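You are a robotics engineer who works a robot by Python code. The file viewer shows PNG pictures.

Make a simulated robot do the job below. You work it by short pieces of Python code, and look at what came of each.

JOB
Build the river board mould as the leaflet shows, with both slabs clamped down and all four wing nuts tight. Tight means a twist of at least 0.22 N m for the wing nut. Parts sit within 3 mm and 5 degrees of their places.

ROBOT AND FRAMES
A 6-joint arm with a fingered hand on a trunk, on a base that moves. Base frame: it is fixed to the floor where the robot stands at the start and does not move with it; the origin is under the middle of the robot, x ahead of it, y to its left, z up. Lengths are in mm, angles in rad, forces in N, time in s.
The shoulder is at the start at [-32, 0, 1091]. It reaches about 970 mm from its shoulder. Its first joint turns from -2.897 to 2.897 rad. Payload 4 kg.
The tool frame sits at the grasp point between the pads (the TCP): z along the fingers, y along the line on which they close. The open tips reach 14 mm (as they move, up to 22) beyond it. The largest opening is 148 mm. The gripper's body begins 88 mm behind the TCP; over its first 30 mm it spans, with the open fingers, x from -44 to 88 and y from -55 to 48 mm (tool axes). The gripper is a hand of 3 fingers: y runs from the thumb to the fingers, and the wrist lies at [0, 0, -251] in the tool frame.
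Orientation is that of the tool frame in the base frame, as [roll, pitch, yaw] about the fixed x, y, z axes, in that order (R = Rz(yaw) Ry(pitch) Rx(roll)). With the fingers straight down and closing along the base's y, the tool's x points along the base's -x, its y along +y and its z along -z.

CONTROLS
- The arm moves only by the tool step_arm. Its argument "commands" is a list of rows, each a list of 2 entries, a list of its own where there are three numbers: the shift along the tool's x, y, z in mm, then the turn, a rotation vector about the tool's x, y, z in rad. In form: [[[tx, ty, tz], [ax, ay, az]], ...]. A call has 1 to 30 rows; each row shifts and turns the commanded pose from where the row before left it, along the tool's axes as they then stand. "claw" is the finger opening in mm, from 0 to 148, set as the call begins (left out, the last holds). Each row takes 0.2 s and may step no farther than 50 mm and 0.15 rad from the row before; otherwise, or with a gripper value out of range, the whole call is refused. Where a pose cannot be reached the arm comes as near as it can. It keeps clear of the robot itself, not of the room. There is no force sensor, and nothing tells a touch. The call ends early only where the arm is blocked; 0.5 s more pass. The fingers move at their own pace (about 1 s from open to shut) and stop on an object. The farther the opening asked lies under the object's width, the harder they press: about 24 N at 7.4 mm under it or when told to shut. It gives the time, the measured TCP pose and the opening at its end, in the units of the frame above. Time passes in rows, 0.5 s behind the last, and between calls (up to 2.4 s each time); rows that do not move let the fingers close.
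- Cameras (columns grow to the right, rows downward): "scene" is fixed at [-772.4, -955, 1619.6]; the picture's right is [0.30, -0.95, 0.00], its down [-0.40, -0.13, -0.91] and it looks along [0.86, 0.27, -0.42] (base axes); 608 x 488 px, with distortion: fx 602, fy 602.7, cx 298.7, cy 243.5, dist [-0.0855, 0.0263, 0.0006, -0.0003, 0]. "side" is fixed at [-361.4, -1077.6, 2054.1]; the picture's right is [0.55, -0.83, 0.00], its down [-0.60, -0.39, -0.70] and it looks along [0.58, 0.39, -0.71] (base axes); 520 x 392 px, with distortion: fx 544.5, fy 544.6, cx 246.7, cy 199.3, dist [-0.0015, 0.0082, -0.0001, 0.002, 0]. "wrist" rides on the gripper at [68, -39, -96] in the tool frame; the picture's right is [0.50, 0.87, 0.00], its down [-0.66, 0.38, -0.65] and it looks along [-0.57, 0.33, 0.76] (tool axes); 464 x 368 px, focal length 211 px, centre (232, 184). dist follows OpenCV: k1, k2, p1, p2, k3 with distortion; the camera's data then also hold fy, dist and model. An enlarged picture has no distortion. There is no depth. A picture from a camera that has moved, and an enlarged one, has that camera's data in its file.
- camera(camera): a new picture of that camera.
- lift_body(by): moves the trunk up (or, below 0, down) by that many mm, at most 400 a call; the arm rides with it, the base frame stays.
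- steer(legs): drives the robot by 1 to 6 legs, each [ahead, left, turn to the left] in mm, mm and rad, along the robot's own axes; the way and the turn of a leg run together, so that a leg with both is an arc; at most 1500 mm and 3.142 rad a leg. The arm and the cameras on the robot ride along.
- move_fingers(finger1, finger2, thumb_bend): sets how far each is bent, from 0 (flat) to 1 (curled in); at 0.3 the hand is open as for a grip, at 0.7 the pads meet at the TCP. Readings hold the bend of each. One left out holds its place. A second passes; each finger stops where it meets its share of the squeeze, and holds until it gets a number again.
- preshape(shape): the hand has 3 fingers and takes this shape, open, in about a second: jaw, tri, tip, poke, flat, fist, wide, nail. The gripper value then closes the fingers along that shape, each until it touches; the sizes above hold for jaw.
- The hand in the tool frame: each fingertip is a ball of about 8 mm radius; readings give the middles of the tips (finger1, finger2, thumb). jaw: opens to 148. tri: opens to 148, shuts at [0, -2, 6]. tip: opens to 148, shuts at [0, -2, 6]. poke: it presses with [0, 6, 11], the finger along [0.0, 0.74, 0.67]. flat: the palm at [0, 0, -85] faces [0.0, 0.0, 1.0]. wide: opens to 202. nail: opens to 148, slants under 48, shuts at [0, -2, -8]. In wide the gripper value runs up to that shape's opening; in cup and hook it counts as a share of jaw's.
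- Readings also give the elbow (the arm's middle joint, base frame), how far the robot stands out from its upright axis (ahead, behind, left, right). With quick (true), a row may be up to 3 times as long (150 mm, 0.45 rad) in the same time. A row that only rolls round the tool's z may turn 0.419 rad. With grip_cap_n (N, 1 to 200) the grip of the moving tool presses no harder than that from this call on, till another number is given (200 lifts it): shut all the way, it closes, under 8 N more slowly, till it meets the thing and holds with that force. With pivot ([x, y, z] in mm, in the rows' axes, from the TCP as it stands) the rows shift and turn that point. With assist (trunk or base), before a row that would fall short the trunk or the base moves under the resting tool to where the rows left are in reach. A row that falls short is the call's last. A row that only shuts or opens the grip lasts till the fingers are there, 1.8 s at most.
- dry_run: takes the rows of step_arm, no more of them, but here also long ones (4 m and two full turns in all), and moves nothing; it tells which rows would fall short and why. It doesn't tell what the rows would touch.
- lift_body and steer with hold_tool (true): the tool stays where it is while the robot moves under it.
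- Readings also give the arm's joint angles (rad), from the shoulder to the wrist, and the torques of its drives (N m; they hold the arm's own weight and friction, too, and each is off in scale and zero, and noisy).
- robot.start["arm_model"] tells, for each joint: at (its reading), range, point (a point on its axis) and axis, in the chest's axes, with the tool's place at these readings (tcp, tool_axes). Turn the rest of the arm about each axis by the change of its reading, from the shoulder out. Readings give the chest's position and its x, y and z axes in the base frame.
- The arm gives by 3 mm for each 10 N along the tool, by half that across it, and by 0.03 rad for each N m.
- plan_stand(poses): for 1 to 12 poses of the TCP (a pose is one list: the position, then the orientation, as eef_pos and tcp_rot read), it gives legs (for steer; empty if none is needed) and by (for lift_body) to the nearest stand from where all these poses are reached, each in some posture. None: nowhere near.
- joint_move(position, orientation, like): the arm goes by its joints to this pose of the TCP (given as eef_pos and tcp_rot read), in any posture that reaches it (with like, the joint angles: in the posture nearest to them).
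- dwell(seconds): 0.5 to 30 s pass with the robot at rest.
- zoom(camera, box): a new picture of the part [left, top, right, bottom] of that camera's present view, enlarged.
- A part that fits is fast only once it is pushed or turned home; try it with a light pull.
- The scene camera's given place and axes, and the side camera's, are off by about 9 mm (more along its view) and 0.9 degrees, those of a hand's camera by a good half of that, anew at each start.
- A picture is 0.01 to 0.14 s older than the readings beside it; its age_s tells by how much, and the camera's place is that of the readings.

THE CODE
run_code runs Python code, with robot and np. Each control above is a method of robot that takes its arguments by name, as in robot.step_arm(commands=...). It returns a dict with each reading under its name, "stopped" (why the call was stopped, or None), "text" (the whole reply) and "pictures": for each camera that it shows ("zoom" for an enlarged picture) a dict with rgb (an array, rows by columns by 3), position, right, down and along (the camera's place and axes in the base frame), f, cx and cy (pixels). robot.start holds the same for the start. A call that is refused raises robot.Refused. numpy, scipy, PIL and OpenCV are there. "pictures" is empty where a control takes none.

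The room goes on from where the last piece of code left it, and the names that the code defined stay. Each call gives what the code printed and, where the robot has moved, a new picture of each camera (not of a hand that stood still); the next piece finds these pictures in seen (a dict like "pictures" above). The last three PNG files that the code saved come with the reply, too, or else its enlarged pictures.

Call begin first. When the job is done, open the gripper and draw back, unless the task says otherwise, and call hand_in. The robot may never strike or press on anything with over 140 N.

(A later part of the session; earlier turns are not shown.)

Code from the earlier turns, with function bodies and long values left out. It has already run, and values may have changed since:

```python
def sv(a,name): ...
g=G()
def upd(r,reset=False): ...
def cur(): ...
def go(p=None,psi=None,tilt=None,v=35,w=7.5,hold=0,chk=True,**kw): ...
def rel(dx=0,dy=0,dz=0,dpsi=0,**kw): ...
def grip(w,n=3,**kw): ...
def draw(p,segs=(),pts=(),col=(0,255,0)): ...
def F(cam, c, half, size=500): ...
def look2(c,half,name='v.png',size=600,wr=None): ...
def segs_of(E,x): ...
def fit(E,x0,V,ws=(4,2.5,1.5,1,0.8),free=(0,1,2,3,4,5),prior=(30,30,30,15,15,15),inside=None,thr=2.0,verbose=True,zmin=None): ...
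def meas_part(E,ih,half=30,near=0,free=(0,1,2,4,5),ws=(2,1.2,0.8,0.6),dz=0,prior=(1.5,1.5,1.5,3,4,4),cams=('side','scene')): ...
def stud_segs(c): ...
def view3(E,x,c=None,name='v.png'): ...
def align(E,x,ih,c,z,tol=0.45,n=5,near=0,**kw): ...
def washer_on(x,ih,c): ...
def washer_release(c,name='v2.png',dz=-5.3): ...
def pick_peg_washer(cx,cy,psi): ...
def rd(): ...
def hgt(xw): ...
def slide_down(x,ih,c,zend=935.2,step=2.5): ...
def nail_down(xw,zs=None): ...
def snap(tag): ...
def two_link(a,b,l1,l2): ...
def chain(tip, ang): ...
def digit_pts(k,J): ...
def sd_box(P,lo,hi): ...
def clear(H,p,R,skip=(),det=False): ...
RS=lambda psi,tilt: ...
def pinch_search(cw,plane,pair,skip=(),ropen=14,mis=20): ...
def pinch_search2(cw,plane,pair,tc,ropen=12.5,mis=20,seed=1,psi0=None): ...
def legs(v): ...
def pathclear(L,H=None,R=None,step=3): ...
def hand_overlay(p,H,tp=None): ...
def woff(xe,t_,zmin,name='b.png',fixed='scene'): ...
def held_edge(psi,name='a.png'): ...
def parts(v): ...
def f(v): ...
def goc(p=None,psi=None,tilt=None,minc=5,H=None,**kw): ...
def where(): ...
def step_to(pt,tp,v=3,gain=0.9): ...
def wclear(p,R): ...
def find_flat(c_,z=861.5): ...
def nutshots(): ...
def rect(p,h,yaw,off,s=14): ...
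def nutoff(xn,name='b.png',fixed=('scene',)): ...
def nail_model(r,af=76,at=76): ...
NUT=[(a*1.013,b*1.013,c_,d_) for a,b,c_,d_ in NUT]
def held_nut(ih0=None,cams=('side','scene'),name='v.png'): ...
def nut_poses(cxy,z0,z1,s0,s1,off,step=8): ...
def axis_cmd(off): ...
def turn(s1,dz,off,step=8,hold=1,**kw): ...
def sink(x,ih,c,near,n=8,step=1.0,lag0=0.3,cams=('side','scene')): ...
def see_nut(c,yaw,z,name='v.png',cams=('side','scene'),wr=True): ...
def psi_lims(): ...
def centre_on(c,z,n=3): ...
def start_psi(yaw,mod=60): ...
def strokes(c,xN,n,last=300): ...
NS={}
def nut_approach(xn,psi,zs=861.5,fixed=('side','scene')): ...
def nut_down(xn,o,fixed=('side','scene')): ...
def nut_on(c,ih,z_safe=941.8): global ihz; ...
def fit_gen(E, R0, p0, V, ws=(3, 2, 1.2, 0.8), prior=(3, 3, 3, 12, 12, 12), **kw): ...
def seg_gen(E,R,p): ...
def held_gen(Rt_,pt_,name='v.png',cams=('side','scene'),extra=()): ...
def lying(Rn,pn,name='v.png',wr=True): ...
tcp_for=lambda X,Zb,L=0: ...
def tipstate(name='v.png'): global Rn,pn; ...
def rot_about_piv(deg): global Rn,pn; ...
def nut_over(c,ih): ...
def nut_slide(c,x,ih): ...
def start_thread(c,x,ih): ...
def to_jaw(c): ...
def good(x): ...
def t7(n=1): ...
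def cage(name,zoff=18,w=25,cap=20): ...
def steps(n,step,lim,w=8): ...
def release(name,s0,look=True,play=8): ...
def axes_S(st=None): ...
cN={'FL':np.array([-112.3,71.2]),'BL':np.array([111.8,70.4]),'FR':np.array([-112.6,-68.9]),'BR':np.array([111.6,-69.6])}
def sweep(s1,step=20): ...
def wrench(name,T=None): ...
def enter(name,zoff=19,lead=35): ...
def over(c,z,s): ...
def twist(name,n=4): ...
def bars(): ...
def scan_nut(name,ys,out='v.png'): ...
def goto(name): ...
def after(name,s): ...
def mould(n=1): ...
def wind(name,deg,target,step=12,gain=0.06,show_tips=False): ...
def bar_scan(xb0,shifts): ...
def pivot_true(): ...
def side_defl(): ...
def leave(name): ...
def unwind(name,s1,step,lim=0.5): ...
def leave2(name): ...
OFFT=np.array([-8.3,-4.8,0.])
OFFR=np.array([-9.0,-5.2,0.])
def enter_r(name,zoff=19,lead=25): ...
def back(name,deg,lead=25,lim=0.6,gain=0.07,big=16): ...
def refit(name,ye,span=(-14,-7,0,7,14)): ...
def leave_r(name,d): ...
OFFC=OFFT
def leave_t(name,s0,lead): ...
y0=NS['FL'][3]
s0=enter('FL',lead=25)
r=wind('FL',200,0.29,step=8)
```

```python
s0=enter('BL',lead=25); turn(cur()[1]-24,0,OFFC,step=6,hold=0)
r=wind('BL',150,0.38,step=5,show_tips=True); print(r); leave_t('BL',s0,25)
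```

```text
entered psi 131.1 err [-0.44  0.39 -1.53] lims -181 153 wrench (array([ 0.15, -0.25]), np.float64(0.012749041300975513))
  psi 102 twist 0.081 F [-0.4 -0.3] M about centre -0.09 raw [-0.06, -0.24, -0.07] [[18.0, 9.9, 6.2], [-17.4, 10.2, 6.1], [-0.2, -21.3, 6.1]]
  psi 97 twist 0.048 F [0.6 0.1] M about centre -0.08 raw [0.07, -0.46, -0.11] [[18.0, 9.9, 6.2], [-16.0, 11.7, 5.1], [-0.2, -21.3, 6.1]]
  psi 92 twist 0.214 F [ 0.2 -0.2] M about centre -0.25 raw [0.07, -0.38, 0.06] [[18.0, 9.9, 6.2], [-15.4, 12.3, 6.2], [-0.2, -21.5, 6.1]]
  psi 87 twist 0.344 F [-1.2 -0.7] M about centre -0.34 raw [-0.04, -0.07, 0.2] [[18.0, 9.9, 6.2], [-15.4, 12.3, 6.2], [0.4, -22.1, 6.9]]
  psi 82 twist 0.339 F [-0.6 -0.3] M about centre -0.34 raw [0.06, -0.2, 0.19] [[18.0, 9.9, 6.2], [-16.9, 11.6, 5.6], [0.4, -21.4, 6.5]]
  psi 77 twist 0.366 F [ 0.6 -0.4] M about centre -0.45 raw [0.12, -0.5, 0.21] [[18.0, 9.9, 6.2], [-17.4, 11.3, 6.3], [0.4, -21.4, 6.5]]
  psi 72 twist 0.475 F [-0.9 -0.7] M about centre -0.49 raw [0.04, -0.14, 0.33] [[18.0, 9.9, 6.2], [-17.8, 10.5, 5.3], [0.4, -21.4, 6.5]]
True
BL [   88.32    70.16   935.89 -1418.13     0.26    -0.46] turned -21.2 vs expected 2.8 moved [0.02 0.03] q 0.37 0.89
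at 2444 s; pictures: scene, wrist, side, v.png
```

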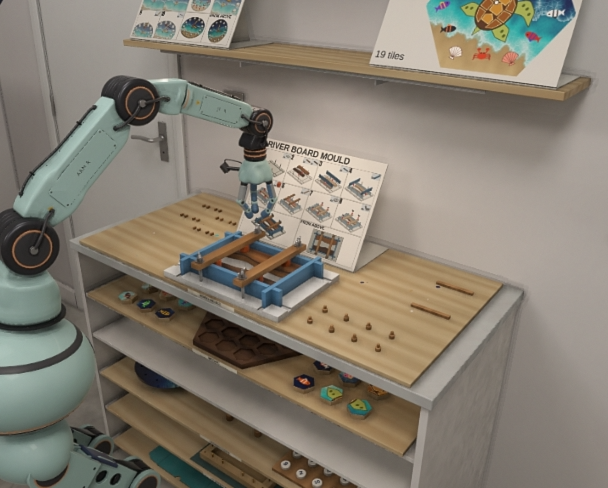

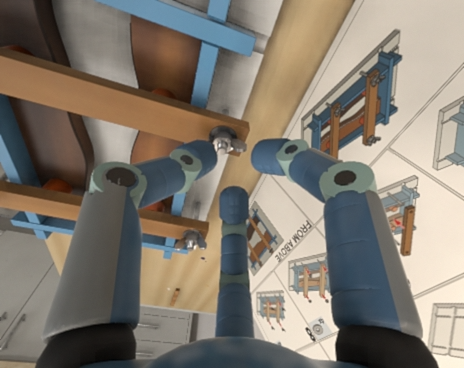

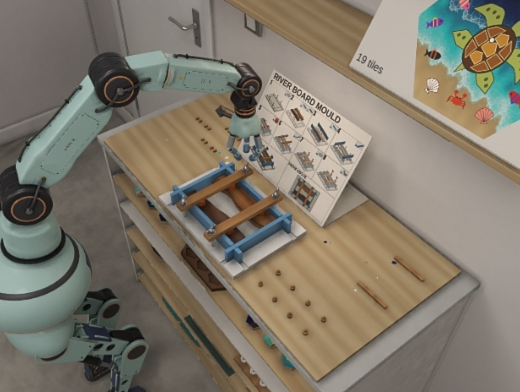

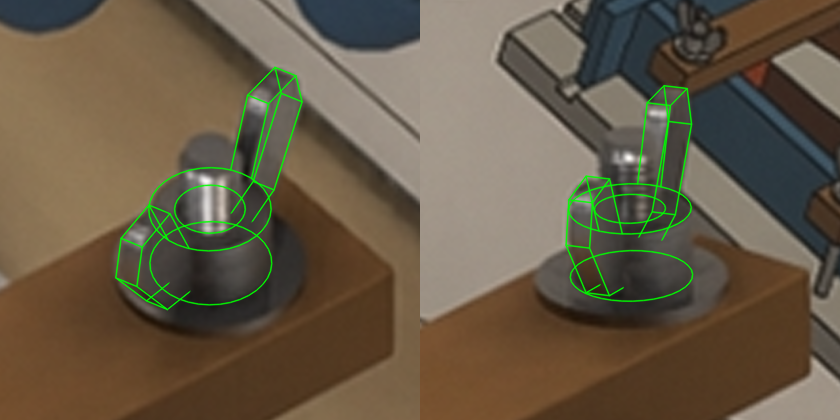

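```python
s0=enter('FL',lead=25); turn(cur()[1]-24,0,OFFC,step=6,hold=0)
r=wind('FL',120,0.40,step=4,show_tips=True); print(r); leave_t('FL',s0,25)
```

```text
entered psi 141.2 err [-0.28  0.04 -0.52] lims -192 142 wrench (array([-0.01, -0.71]), np.float64(0.02170254868078662))
  psi 113 twist 0.040 F [-0.3  0.2] M about centre -0.04 raw [0.06, -0.23, -0.11] [[18.0, 10.2, 5.8], [-17.8, 10.4, 5.2], [0.2, -20.6, 6.0]]
  psi 109 twist 0.071 F [-0.8 -0.6] M about centre 0.05 raw [-0.07, -0.19, -0.07] [[18.0, 10.2, 5.8], [-17.6, 11.5, 4.7], [0.2, -20.6, 6.0]]
  psi 105 twist 0.073 F [-2.1  0.1] M about centre 0.07 raw [-0.06, 0.17, -0.07] [[18.0, 10.2, 5.8], [-17.5, 10.2, 5.6], [-0.4, -22.3, 5.5]]
  psi 101 twist 0.170 F [-2.5 -0.1] M about centre 0.01 raw [-0.03, 0.26, 0.03] [[18.0, 10.2, 5.8], [-16.0, 12.9, 6.2], [-0.4, -22.3, 5.5]]
  psi 97 twist 0.301 F [-3.   0.5] M about centre -0.15 raw [0.12, 0.43, 0.16] [[18.0, 10.2, 5.8], [-16.0, 11.2, 4.7], [0.2, -22.2, 7.3]]
  psi 93 twist 0.442 F [-2.8 -0.6] M about centre -0.18 raw [0.09, 0.27, 0.31] [[18.0, 10.2, 5.8], [-14.0, 12.8, 4.7], [0.2, -22.2, 7.3]]
  psi 89 twist 0.703 F [-5.  -0.2] M about centre -0.33 raw [0.2, 0.85, 0.58] [[18.0, 10.2, 5.8], [-13.4, 13.6, 4.9], [-0.6, -22.9, 8.0]]
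True
FL [ -136.14    67.14   935.48 -1386.87    -0.04     0.16] turned -0.1 vs expected 16.9 moved [-0.57  0.4 ] q 0.30 0.91
at 2470 s; pictures: scene, wrist, side, v.png
```

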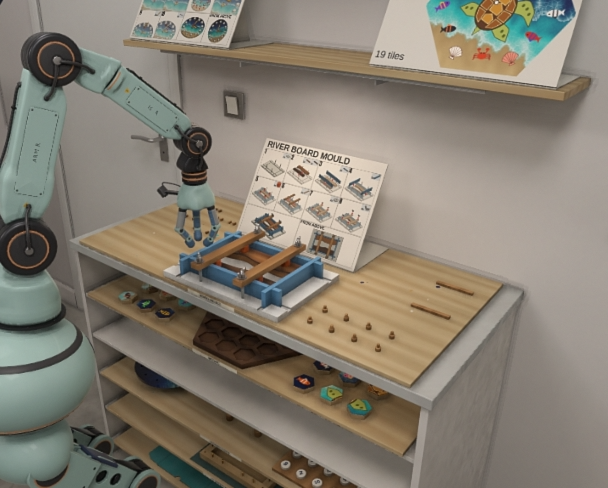

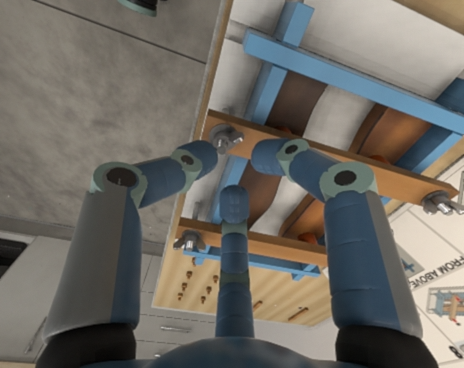

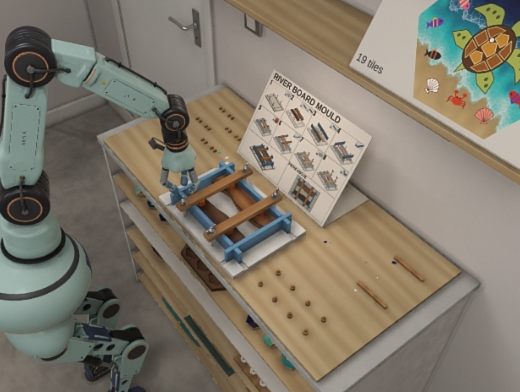

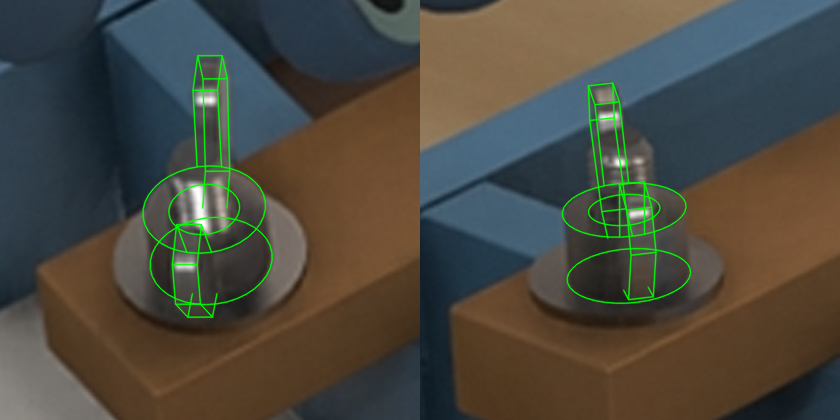

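```python
def loosen_to(name,yt):
    global OFFC
    OFFC=OFFR
    while yt-NS[name][3]>20:
        enter_r(name); d=back(name,yt-NS[name][3],big=20); leave_r(name,d)
    OFFC=OFFT
loosen_to('FL',-1290); loosen_to('BL',-1170)
```

```text
entered psi -154.9 err [-0.96  0.22  1.1 ] lims -193 141 wrench (array([-0.1 , -0.27]), np.float64(0.02881835428606808))
  psi -133 twist -0.049 F [-0.4  0.5]
  psi -128 twist -0.053 F [-1.5  1.4]
  psi -123 twist -0.113 F [-1.9  1.9]
  psi -118 twist -0.208 F [-3.2  2.7]
  psi -113 twist -0.274 F [-2.1  1.6]
  psi -108 twist -0.219 F [-1.5 -0.2]
  psi -103 twist -0.188 F [-3.2  1.1]
  psi -98 twist -0.265 F [-3.   1.5]
  psi -93 twist -0.229 F [-0.8 -1. ]
  psi -73 twist -0.228 F [-0.5  0.7]
  psi -53 twist -0.144 F [0.2 0.2]
  psi -33 twist -0.109 F [-0.5  0.6]
  psi -26 twist -0.097 F [ 0.4 -0.3]
FL [ -136.27    66.98   935.8  -1299.45     0.3      0.12] turned 87.4 vs expected -9.5 moved [-0.13 -0.16] q 0.30 0.90
entered psi -6.1 err [ 0.13 -0.5  -0.84] lims -180 154 wrench (array([-0.18,  0.02]), np.float64(0.03361305912337883))
  psi 16 twist -0.042 F [ 0.2 -0.2]
  psi 21 twist -0.055 F [-0.1 -0.4]
  psi 26 twist -0.076 F [ 0.8 -0.2]
  psi 31 twist -0.142 F [ 1.3 -2.7]
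  psi 36 twist -0.249 F [ 2.7 -3.3]
  psi 41 twist -0.297 F [ 2.1 -2. ]
  psi 46 twist -0.255 F [ 2.  -0.4]
  psi 51 twist -0.302 F [ 3.5 -3.3]
  psi 56 twist -0.218 F [ 3.7 -1.8]
  psi 76 twist -0.227 F [0.6 0.4]
  psi 96 twist -0.182 F [1.  0.9]
  psi 116 twist -0.145 F [-1.5  0.1]
  psi 136 twist -0.085 F [-1.3 -1.4]
  psi 154 twist -0.071 F [-1.  -2.5]
BL [   88.07    70.55   935.95 -1291.33     0.67     0.45] turned 126.8 vs expected -1.5 moved [-0.25  0.38] q 0.37 0.88
entered psi -59.3 err [0.34 0.   0.83] lims -181 153 wrench (array([ 0.2 , -0.22]), np.float64(0.04756228824035354))
  psi -37 twist -0.028 F [0.  0.4]
  psi -32 twist -0.019 F [-0.6 -0.9]
  psi -27 twist -0.078 F [-0.9 -1.3]
  psi -22 twist -0.137 F [-0.5 -1.4]
  psi -17 twist -0.110 F [-1.  -0.1]
  psi 3 twist -0.081 F [-1.  -0.7]
  psi 23 twist -0.030 F [-0.6 -0.5]
  psi 43 twist -0.096 F [-0.1 -0.3]
  psi 63 twist -0.039 F [ 0.8 -0.3]
  psi 83 twist -0.078 F [ 1.1 -0. ]
  psi 94 twist -0.030 F [ 0.2 -0.7]
BL [   87.89    70.5    936.43 -1167.5     -0.07     0.3 ] turned 123.8 vs expected 2.5 moved [-0.18 -0.05] q 0.28 0.92
at 2549 s; pictures: scene, wrist, side, v.png
```

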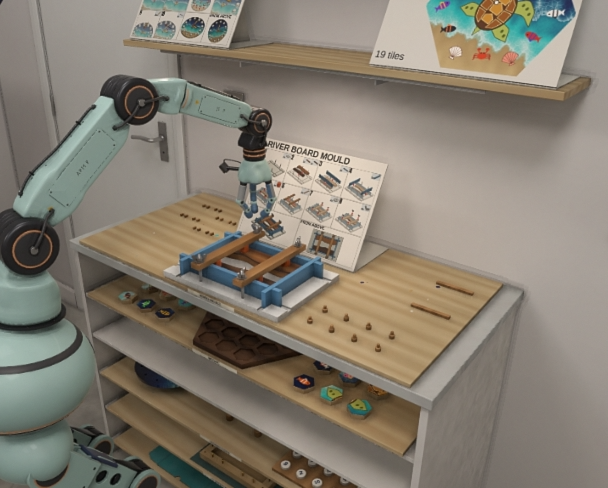

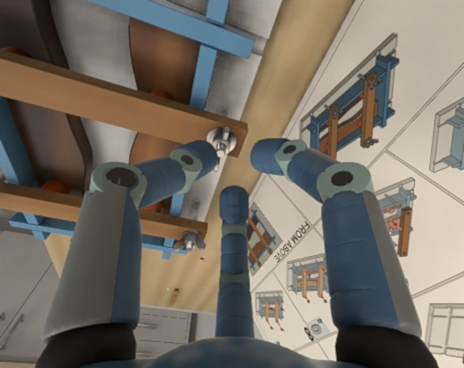

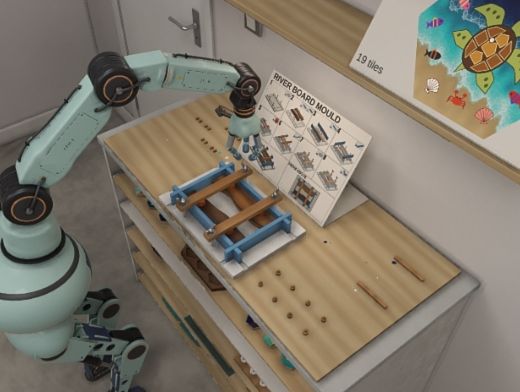

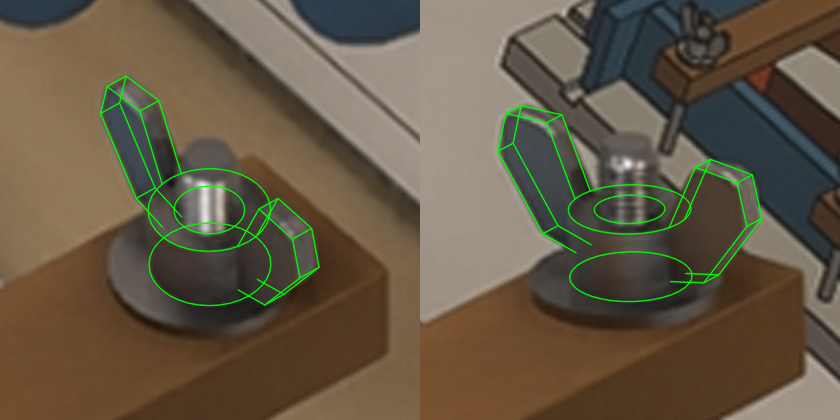

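```python
def tighten_to(name,yt,tmax,step=8):
    global OFFC
    OFFC=OFFT
    while NS[name][3]-yt>12:
        s0=enter(name,lead=25); turn(cur()[1]-24,0,OFFC,step=6,hold=0)
        r=wind(name,NS[name][3]-yt+12,tmax,step=step); leave_t(name,s0,25)
        if r: print('twist reached'); break
loosen_to('FL',-1130)
tighten_to('FL',-1255,0.12,step=20); tighten_to('BL',-1290,0.14,step=20)
```

```text
entered psi -67.5 err [ 0.26 -0.36 -0.27] lims -191 143 wrench (array([0.07, 0.48]), np.float64(-0.017009755086877715))
  psi -45 twist 0.006 F [-0.3  0.1]
  psi -40 twist -0.053 F [-0.4 -0.1]
  psi -35 twist -0.072 F [-0.2 -0. ]
  psi -30 twist -0.110 F [ 0.1 -0.1]
  psi -25 twist -0.119 F [1.  1.5]
  psi -5 twist -0.105 F [0.8 1.5]
  psi 15 twist -0.079 F [-0.   2.3]
  psi 35 twist -0.093 F [-1.2  1.4]
  psi 55 twist -0.055 F [-0.6  0.7]
  psi 75 twist -0.073 F [-0.5  0.4]
  psi 95 twist -0.033 F [-1.9 -0.3]
  psi 115 twist -0.043 F [-0.4 -1. ]
  psi 134 twist -0.090 F [0.8 0.4]
FL [ -136.24    67.05   936.17 -1126.88    -0.61    -0.11] turned 172.6 vs expected 3.1 moved [0.03 0.07] q 0.31 0.89
entered psi 41.1 err [ 0.17 -0.67  0.07] lims -191 143 wrench (array([-0.31, -0.18]), np.float64(0.02480987275581673))
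  psi -3 twist 0.027 F [-1.7 -0.6] M about centre 0.16 raw [-0.16, 0.02, -0.11] 
  psi -23 twist 0.051 F [-2.1 -0.7] M about centre 0.18 raw [-0.2, 0.1, -0.09] 
  psi -43 twist 0.064 F [-1.7 -0.1] M about centre 0.06 raw [-0.06, 0.06, -0.08] 
  psi -63 twist -0.014 F [-2.2  0.3] M about centre 0.13 raw [-0.1, 0.22, -0.16] 
  psi -83 twist 0.057 F [-1.2  0.6] M about centre -0.04 raw [0.07, 0.02, -0.09] 
  psi -103 twist 0.100 F [-0.6  0.3] M about centre -0.09 raw [0.09, -0.16, -0.05] 
  psi -123 twist 0.032 F [-0.7  0.4] M about centre -0.03 raw [0.05, -0.13, -0.12] 
FL [ -136.18    67.14   935.76 -1260.07     0.33    -0.29] turned -133.2 vs expected -4.2 moved [0.06 0.09] q 0.33 0.93
entered psi 0.5 err [ 0.18 -0.88  1.  ] lims -180 154 wrench (array([0.09, 0.02]), np.float64(0.005967479914207314))
  psi -43 twist 0.033 F [-0.7  0.1] M about centre 0.03 raw [0.0, -0.15, -0.12] 
  psi -63 twist 0.095 F [-1.1  0.1] M about centre -0.00 raw [0.01, -0.04, -0.06] 
  psi -83 twist 0.029 F [-0.7  1.1] M about centre 0.14 raw [0.21, -0.09, -0.12] 
  psi -103 twist 0.093 F [0.5 1.3] M about centre 0.01 raw [0.36, -0.38, -0.05] 
  psi -123 twist 0.062 F [0.3 0.2] M about centre -0.06 raw [0.08, -0.39, -0.09] 
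  psi -143 twist 0.123 F [0.1 0.8] M about centre -0.05 raw [0.23, -0.31, -0.03] 
  psi -158 twist 0.132 F [-0.6  0.6] M about centre -0.02 raw [0.16, -0.14, -0.03] 
BL [   88.02    70.63   935.94 -1294.6      0.25     0.38] turned -127.1 vs expected -3.6 moved [0.12 0.13] q 0.37 0.88
at 2629 s; pictures: scene, wrist, side, v.png
```

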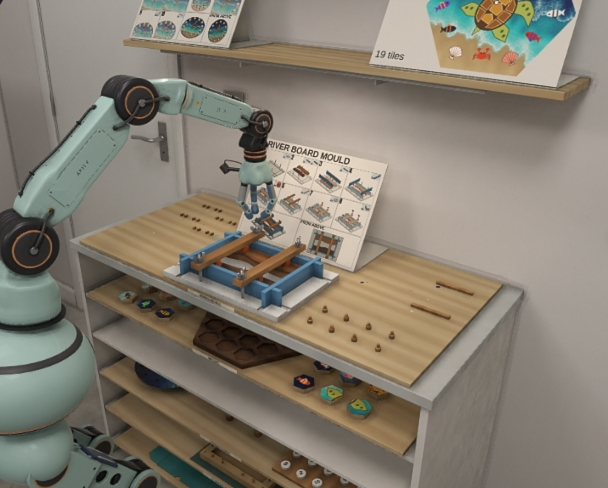

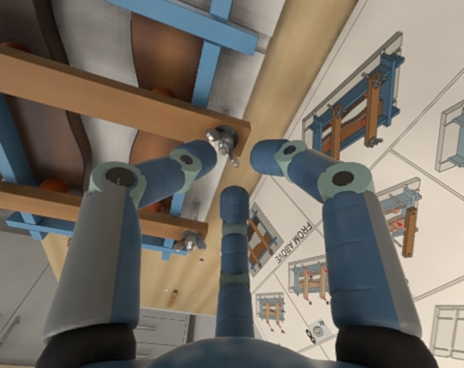

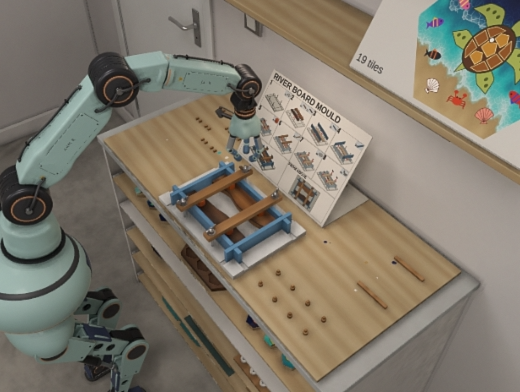

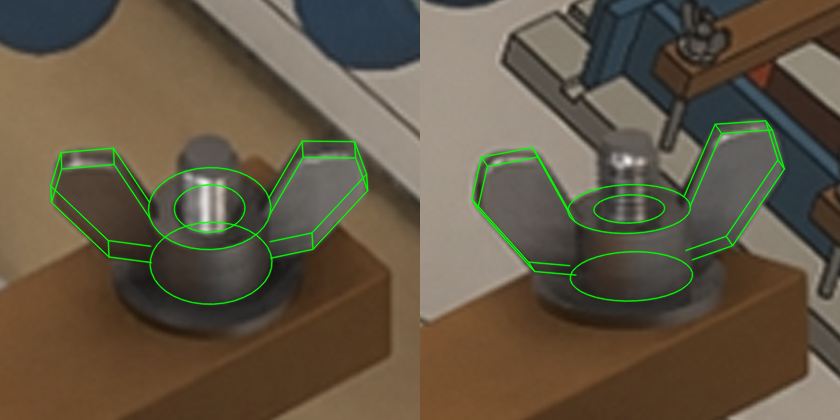

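```python
tighten_to('FL',-1345,0.3,step=10); tighten_to('BL',-1375,0.33,step=8); tighten_to('FL',-1425,0.38,step=5)
```

```text
entered psi 87.9 err [0.49 1.32 0.07] lims -192 142 wrench (array([-0.12,  0.51]), np.float64(-0.018566633467973603))
  psi 54 twist 0.066 F [-0.7  1.1] M about centre -0.14 raw [0.19, -0.04, -0.08] 
  psi 44 twist 0.073 F [-0.7  0.6] M about centre -0.09 raw [0.12, -0.09, -0.07] 
  psi 34 twist 0.032 F [0.3 2.2] M about centre -0.29 raw [0.4, -0.17, -0.12] 
  psi 24 twist 0.049 F [1.5 2.2] M about centre -0.40 raw [0.49, -0.45, -0.11] 
  psi 14 twist 0.110 F [0.7 1.9] M about centre -0.37 raw [0.44, -0.31, -0.04] 
  psi 4 twist 0.054 F [0.3 1.5] M about centre -0.24 raw [0.32, -0.25, -0.09] 
  psi -6 twist 0.087 F [0.5 1. ] M about centre -0.23 raw [0.27, -0.35, -0.06] 
  psi -16 twist 0.161 F [-0.2 -0.5] M about centre -0.09 raw [0.04, -0.34, 0.01] 
  psi -26 twist 0.117 F [-1.   0.7] M about centre -0.12 raw [0.15, -0.02, -0.02] 
  psi -33 twist 0.134 F [0.  0.4] M about centre -0.18 raw [0.19, -0.28, -0.01] 
FL [ -136.41    66.82   935.77 -1343.31     0.26    -0.05] turned -83.2 vs expected 2.7 moved [-0.23 -0.32] q 0.30 0.87
entered psi 53.4 err [-1.05 -0.45 -0.  ] lims -180 154 wrench (array([-0.33, -0.08]), np.float64(0.03211055223099544))
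  psi 21 twist 0.029 F [-0.6  0.1] M about centre 0.03 raw [0.01, -0.17, -0.12] 
  psi 13 twist 0.103 F [-1.3  0.1] M about centre -0.00 raw [0.0, 0.01, -0.04] 
  psi 5 twist 0.104 F [-2.  -1.5] M about centre -0.13 raw [-0.37, 0.08, -0.04] 
  psi -3 twist 0.098 F [-0.8  0.2] M about centre -0.03 raw [0.04, -0.12, -0.05] 
  psi -11 twist 0.140 F [1.2 0.7] M about centre -0.15 raw [0.27, -0.6, -0.02] 
  psi -19 twist 0.134 F [2.  0.6] M about centre -0.21 raw [0.29, -0.8, -0.03] 
  psi -27 twist 0.212 F [2.7 0.9] M about centre -0.30 raw [0.44, -0.95, 0.05] 
  psi -35 twist 0.253 F [0.8 0.6] M about centre -0.24 raw [0.29, -0.49, 0.1] 
  psi -43 twist 0.259 F [1.7 1.2] M about centre -0.24 raw [0.48, -0.67, 0.11] 
  psi -51 twist 0.260 F [-0.2  1.6] M about centre -0.06 raw [0.47, -0.18, 0.12] 
  psi -59 twist 0.276 F [-0.6  0.9] M about centre -0.13 raw [0.3, -0.13, 0.13] 
  psi -63 twist 0.226 F [-0.1  2. ] M about centre 0.01 raw [0.55, -0.17, 0.09] 
BL [   88.06    70.83   935.55 -1370.19    -0.33    -0.2 ] turned -75.6 vs expected 5.8 moved [0.05 0.2 ] q 0.31 0.91
entered psi 4.7 err [0.03 0.44 1.2 ] lims -190 144 wrench (array([-0.41, -0.32]), np.float64(0.02581931974705666))
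  psi -24 twist 0.057 F [-0.3 -0.1] M about centre -0.03 raw [0.03, -0.27, -0.09] 
  psi -29 twist 0.048 F [-0.3  1. ] M about centre -0.14 raw [0.2, -0.14, -0.09] 
  psi -34 twist 0.186 F [-0.2  1.3] M about centre -0.32 raw [0.36, -0.14, 0.05] 
  psi -39 twist 0.182 F [-2.4 -0.2] M about centre 0.01 raw [-0.05, 0.22, 0.04] 
  psi -44 twist 0.210 F [-2.5  0.2] M about centre -0.05 raw [0.03, 0.29, 0.07] 
  psi -49 twist 0.191 F [-2.1  0.4] M about centre -0.09 raw [0.08, 0.2, 0.05] 
  psi -54 twist 0.172 F [0.3 0.7] M about centre -0.27 raw [0.28, -0.32, 0.03] 
  psi -59 twist 0.250 F [0.  1.8] M about centre -0.46 raw [0.51, -0.14, 0.12] 
  psi -64 twist 0.197 F [ 3.3 -0.2] M about centre -0.41 raw [0.38, -1.12, 0.05] 
  psi -69 twist 0.238 F [4.  0.4] M about centre -0.56 raw [0.55, -1.22, 0.1] 
  psi -74 twist 0.305 F [ 2.9 -0.4] M about centre -0.46 raw [0.39, -1.05, 0.16] 
  psi -79 twist 0.302 F [ 3.5 -0.6] M about centre -0.48 raw [0.41, -1.21, 0.16] 
  psi -84 twist 0.296 F [ 3.4 -1.3] M about centre -0.39 raw [0.29, -1.25, 0.15] 
  psi -89 twist 0.293 F [ 3.8 -1.6] M about centre -0.38 raw [0.27, -1.38, 0.15] 
  psi -94 twist 0.369 F [ 2.2 -2.9] M about centre -0.20 raw [-0.01, -1.16, 0.21] 
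  psi -99 twist 0.384 F [ 3.1 -3.4] M about centre -0.23 raw [0.01, -1.42, 0.23] 
  psi -104 twist 0.371 F [ 2.4 -4.2] M about centre -0.07 raw [-0.19, -1.35, 0.21] 
  psi -109 twist 0.361 F [ 1.8 -2.7] M about centre -0.19 raw [0.01, -1.04, 0.21] 
  psi -113 twist 0.392 F [ 2.3 -3.6] M about centre -0.14 raw [-0.08, -1.26, 0.24] 
FL [ -136.43    66.74   935.68 -1429.13    -0.19     0.14] turned -85.8 vs expected -3.1 moved [-0.03 -0.08] q 0.31 0.87
at 2713 s; pictures: scene, wrist, side, v.png
```

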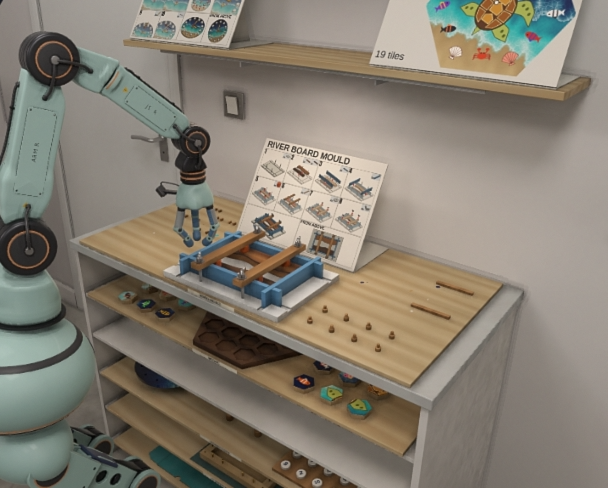

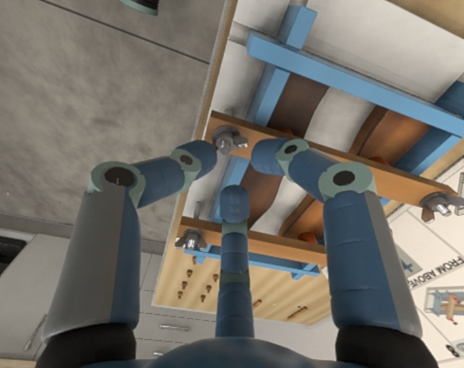

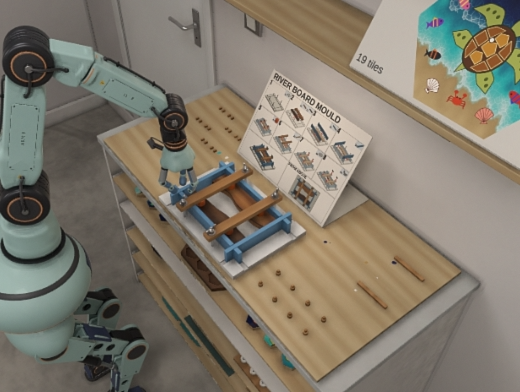

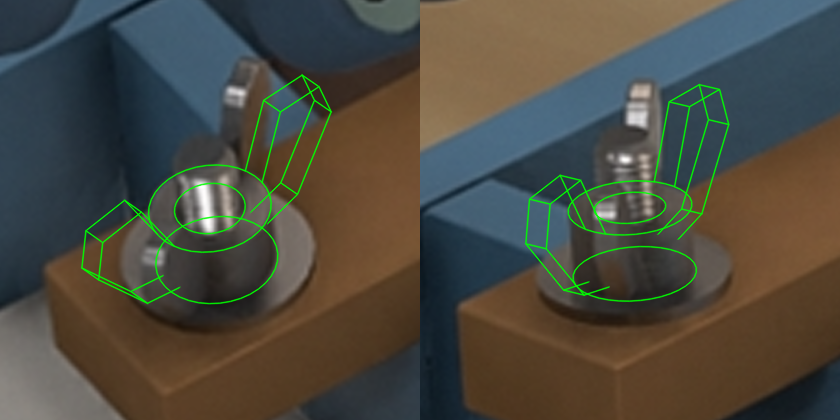

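```python
def refit(name,ye,span=(-12,-6,0,6,12,18,24,30)):
    y0=NS[name][3]; z=NS[name][2]+1.25*(ye-y0)/360; c=cN[name]; V=[F(k,[*c,z+9],26,420) for k in('side','scene')]; res=[]
    import io,contextlib,re
    for dy in span:
        for d in([0,0],[-1.2,1.2],[1.2,-1.2]):
            buf=io.StringIO()
            with contextlib.redirect_stdout(buf): xx=fit(NUT,[*(c+d),z,ye+dy,0,0],V,ws=(3,2,1.2,0.8,0.6),prior=(1.5,1.5,1,8,1,1))
            n=sum(int(v) for v in re.findall(r'n \[(.*?)\]',buf.getvalue())[-1].split(','))
            res.append((n/300*g.q[1]-0.3*g.q[0]-0.02*np.abs(xx[4:]).sum(),g.q,xx,n))
    _,q,xx,n=max(res,key=lambda t:t[0]); sv(np.hstack([draw(p,segs_of(NUT,xx)) for p in V]),'%s.png'%name)
    print(name,xx,'turned %.1f'%(xx[3]-y0),'vs expected %.1f'%(xx[3]-ye),'moved',xx[:2]-c,'q %.2f %.2f'%q,n); NS[name]=xx; cN[name]=xx[:2].copy()
refit('FL',-1420)
tighten_to('BL',-1425,0.38,step=5)
```

```text
FL [ -136.37    66.9    935.64 -1402.21     0.05     0.25] turned 26.9 vs expected 17.8 moved [0.06 0.16] q 0.29 0.91 307
entered psi -22.2 err [ 0.66 -0.3  -0.42] lims -180 154 wrench (array([-0.19,  0.18]), np.float64(0.02282867700771326))
  psi -51 twist 0.028 F [ 1.3 -0.1] M about centre -0.13 raw [0.05, -0.66, -0.13] 
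  psi -56 twist 0.128 F [ 0.8 -0.3] M about centre -0.21 raw [0.04, -0.54, -0.03] 
  psi -61 twist 0.210 F [3.  0.5] M about centre -0.36 raw [0.37, -1.05, 0.06] 
  psi -66 twist 0.276 F [1.4 0.8] M about centre -0.28 raw [0.39, -0.62, 0.13] 
  psi -71 twist 0.296 F [ 0.8 -0.2] M about centre -0.37 raw [0.13, -0.54, 0.14] 
  psi -76 twist 0.357 F [-1.6  0.3] M about centre -0.21 raw [0.14, 0.1, 0.2] 
  psi -81 twist 0.348 F [-2.4  0.6] M about centre -0.12 raw [0.15, 0.3, 0.19] 
  psi -86 twist 0.416 F [-2.2  2.1] M about centre -0.02 raw [0.54, 0.35, 0.27] 
BL [   88.42    71.1    935.25 -1396.62    -0.64    -0.4 ] turned -26.4 vs expected 2.6 moved [0.35 0.28] q 0.32 0.90 279
twist reached
at 2734 s; pictures: scene, wrist, side, FL.png, BL.png
```

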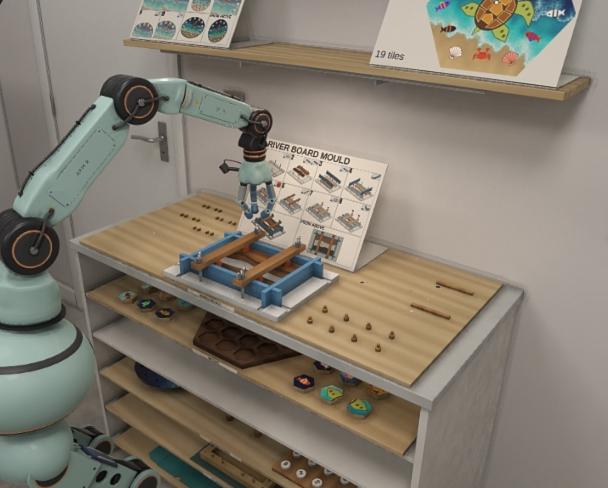

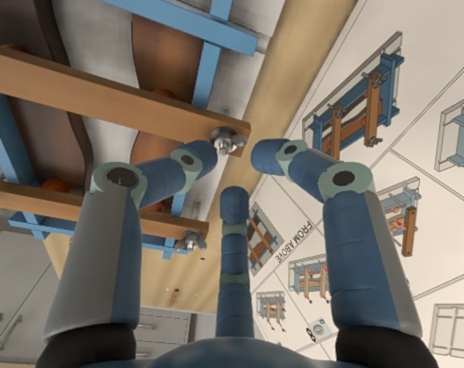

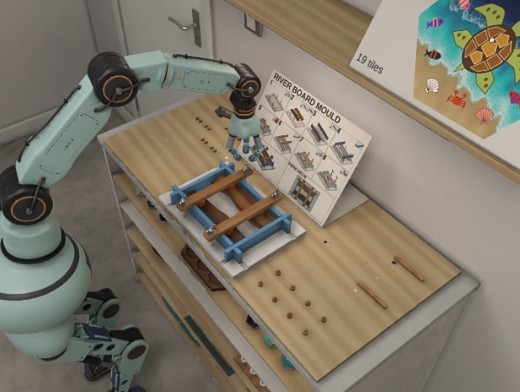

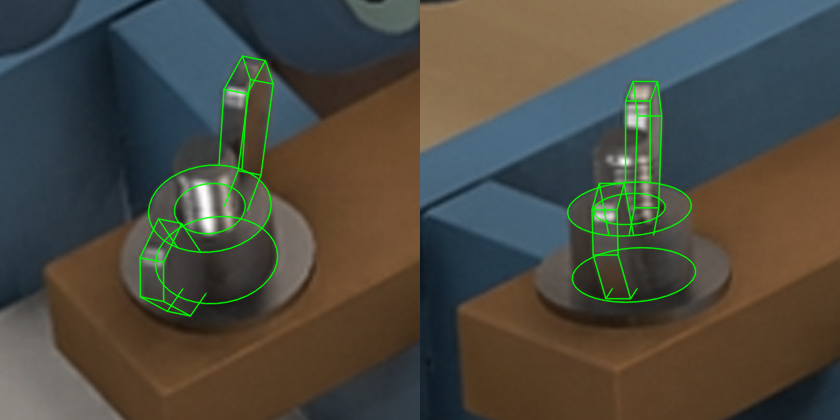

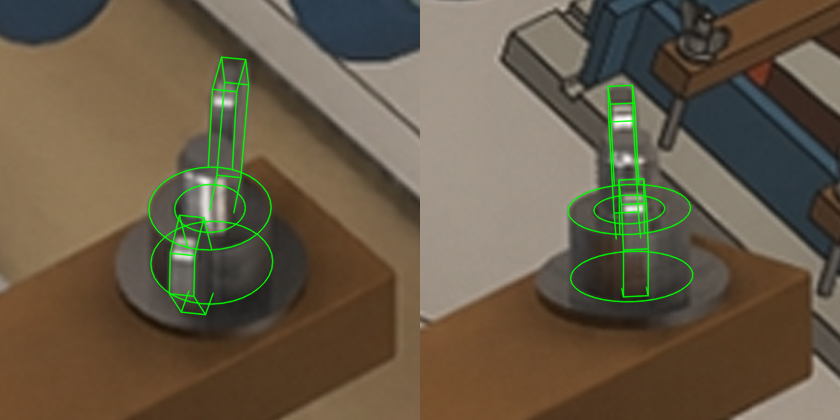

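```python
def prove(name,t=0.43,deg=60):
    global OFFC
    OFFC=OFFT; s0=enter(name,lead=25); turn(cur()[1]-28,0,OFFC,step=6,hold=0)
    r=wind(name,deg,t,step=3.5); leave_t(name,s0,25)
prove('FL')
go([None,None,1000],v=12); over([0,0],1010,-11); mould()
prove('FR')
```

```text
entered psi 125.8 err [-1.28 -0.49 -1.05] lims -193 141 wrench (array([ 0.33, -0.19]), np.float64(0.0059472466328729144))
  psi 94 twist 0.065 F [-0.2 -1.4] M about centre 0.10 raw [-0.15, -0.43, -0.07] 
  psi 91 twist 0.064 F [-0.3 -1.5] M about centre 0.13 raw [-0.18, -0.42, -0.07] 
  psi 87 twist 0.088 F [ 0.1 -1.3] M about centre 0.05 raw [-0.1, -0.48, -0.05] 
  psi 84 twist 0.250 F [-0.8 -1.7] M about centre -0.00 raw [-0.1, -0.31, 0.12] 
  psi 80 twist 0.388 F [-1.8  0.2] M about centre -0.28 raw [0.22, 0.11, 0.25] 
  psi 77 twist 0.356 F [-0.6 -1.1] M about centre -0.19 raw [0.08, -0.29, 0.22] 
  psi 73 twist 0.370 F [-0.5 -0.7] M about centre -0.26 raw [0.16, -0.27, 0.23] 
  psi 70 twist 0.401 F [-0.6 -0.5] M about centre -0.31 raw [0.21, -0.23, 0.26] 
  psi 66 twist 0.432 F [0.3 0.4] M about centre -0.50 raw [0.42, -0.35, 0.28] 
  psi 63 twist 0.457 F [-0.6 -1.3] M about centre -0.27 raw [0.13, -0.32, 0.32] 
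FL [ -136.4     66.89   935.66 -1427.14     0.15    -0.05] turned -24.9 vs expected 3.1 moved [-0.03 -0.01] q 0.33 0.87 290
FL [ -136.33    66.98   935.61 -1427.19     0.16    -0.19] dyaw -0.0 q 0.34 0.88
BL [   88.26    70.9    935.36 -1396.79    -0.57    -0.16] dyaw -0.2 q 0.30 0.90
FR [ -133.96   -73.12   935.48 -1425.41    -0.05     0.12] dyaw 0.1 q 0.35 0.89
BR [   90.68   -69.23   935.27 -1417.05    -0.21    -0.3 ] dyaw 0.1 q 0.31 0.88
mould shift [-22.84  -1.12] turn 0.99
entered psi 102.6 err [-0.1  -0.   -1.14] lims -211 123 wrench (array([-0.54, -0.17]), np.float64(0.028893760782485962))
  psi 71 twist 0.068 F [-0.8 -1.4] M about centre 0.04 raw [-0.19, -0.43, -0.08] 
  psi 68 twist 0.130 F [-0.8 -0.9] M about centre -0.09 raw [-0.09, -0.33, -0.02] 
  psi 64 twist 0.210 F [-1.7 -1.6] M about centre -0.15 raw [-0.23, -0.29, 0.07] 
  psi 61 twist 0.303 F [-1.5 -1.3] M about centre -0.26 raw [-0.1, -0.28, 0.16] 
  psi 57 twist 0.219 F [-3.9  2.1] M about centre -0.73 raw [0.02, 0.78, 0.08] 
  psi 54 twist 0.283 F [-3.5  2.9] M about centre -0.85 raw [0.21, 0.83, 0.14] 
  psi 50 twist 0.265 F [-2.3  1. ] M about centre -0.54 raw [0.09, 0.29, 0.12] 
  psi 47 twist 0.357 F [-3.8  3.5] M about centre -1.01 raw [0.31, 1.0, 0.22] 
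  psi 43 twist 0.462 F [-3.1  3.9] M about centre -1.11 raw [0.52, 0.93, 0.32] 
  psi 40 twist 0.437 F [-2.2  3.6] M about centre -0.99 raw [0.57, 0.71, 0.29] 
FR [ -134.04   -73.09   935.43 -1427.77    -0.33     0.09] turned -2.4 vs expected 25.6 moved [-0.08  0.02] q 0.31 0.87 284
at 2791 s; pictures: scene, wrist, side, FL.png, FR.png
```

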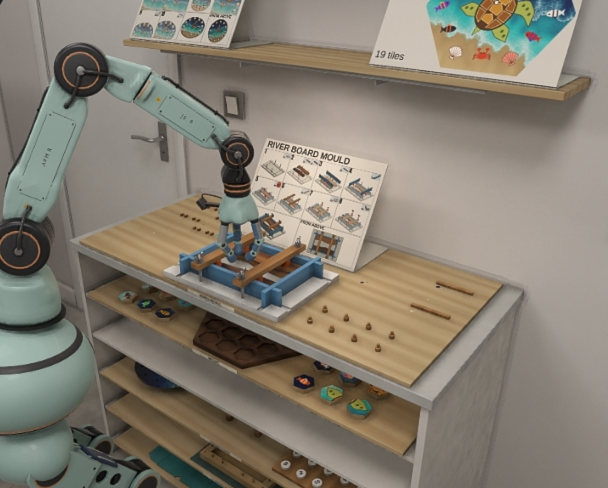

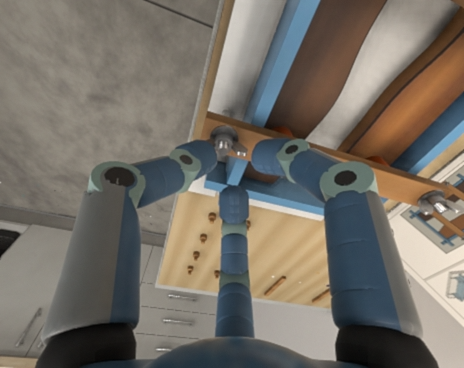

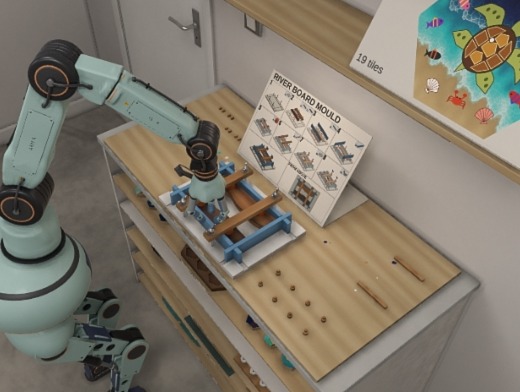

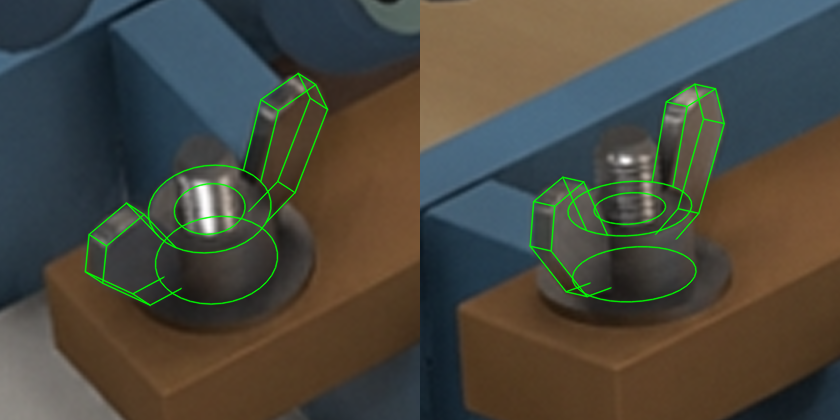

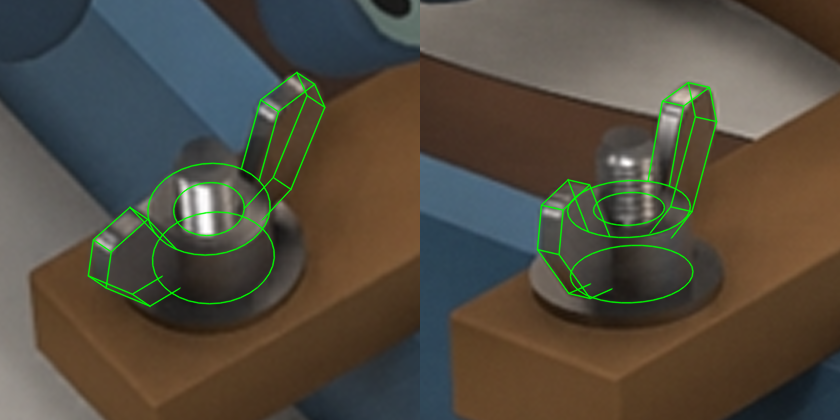

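```python
prove('BR',0.42)
go([None,None,1000],v=12); over([20,200],1030,-11); mould(); look2([-20,0,900],250,'v.png',900)
```

```text
entered psi 111.0 err [0.5  0.12 0.16] lims -194 140 wrench (array([ 0.34, -0.37]), np.float64(0.003029234514999216))
  psi 79 twist 0.008 F [ 0.4 -0. ] M about centre 0.02 raw [0.04, -0.39, -0.14] 
  psi 76 twist 0.089 F [-0.6 -0.4] M about centre -0.18 raw [-0.12, -0.2, -0.05] 
  psi 72 twist 0.169 F [-1.  -0.1] M about centre -0.24 raw [-0.05, -0.08, 0.03] 
  psi 69 twist 0.214 F [-1.3 -0.4] M about centre -0.35 raw [-0.14, -0.06, 0.08] 
  psi 65 twist 0.428 F [-3.6  1.7] M about centre -0.49 raw [0.15, 0.72, 0.3] 
  psi 62 twist 0.424 F [-1.2  1.4] M about centre -0.35 raw [0.34, 0.14, 0.28] 
BR [   90.63   -69.17   935.17 -1419.55    -0.1     -0.14] turned -2.5 vs expected 11.5 moved [-0.05  0.05] q 0.33 0.87 292
FL [ -136.43    67.1    935.59 -1427.26     0.3     -0.23] dyaw -0.1 q 0.37 0.85
BL [   88.16    70.9    935.36 -1396.81    -0.38     0.11] dyaw -0.0 q 0.31 0.91
FR [ -134.11   -73.14   935.47 -1427.88    -0.38     0.23] dyaw -0.1 q 0.33 0.88
BR [   90.63   -69.27   935.3  -1419.66    -0.19    -0.63] dyaw -0.1 q 0.37 0.89
mould shift [-22.94  -1.1 ] turn 0.98
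at 2818 s; pictures: scene, wrist, side, BR.png, v.png
```

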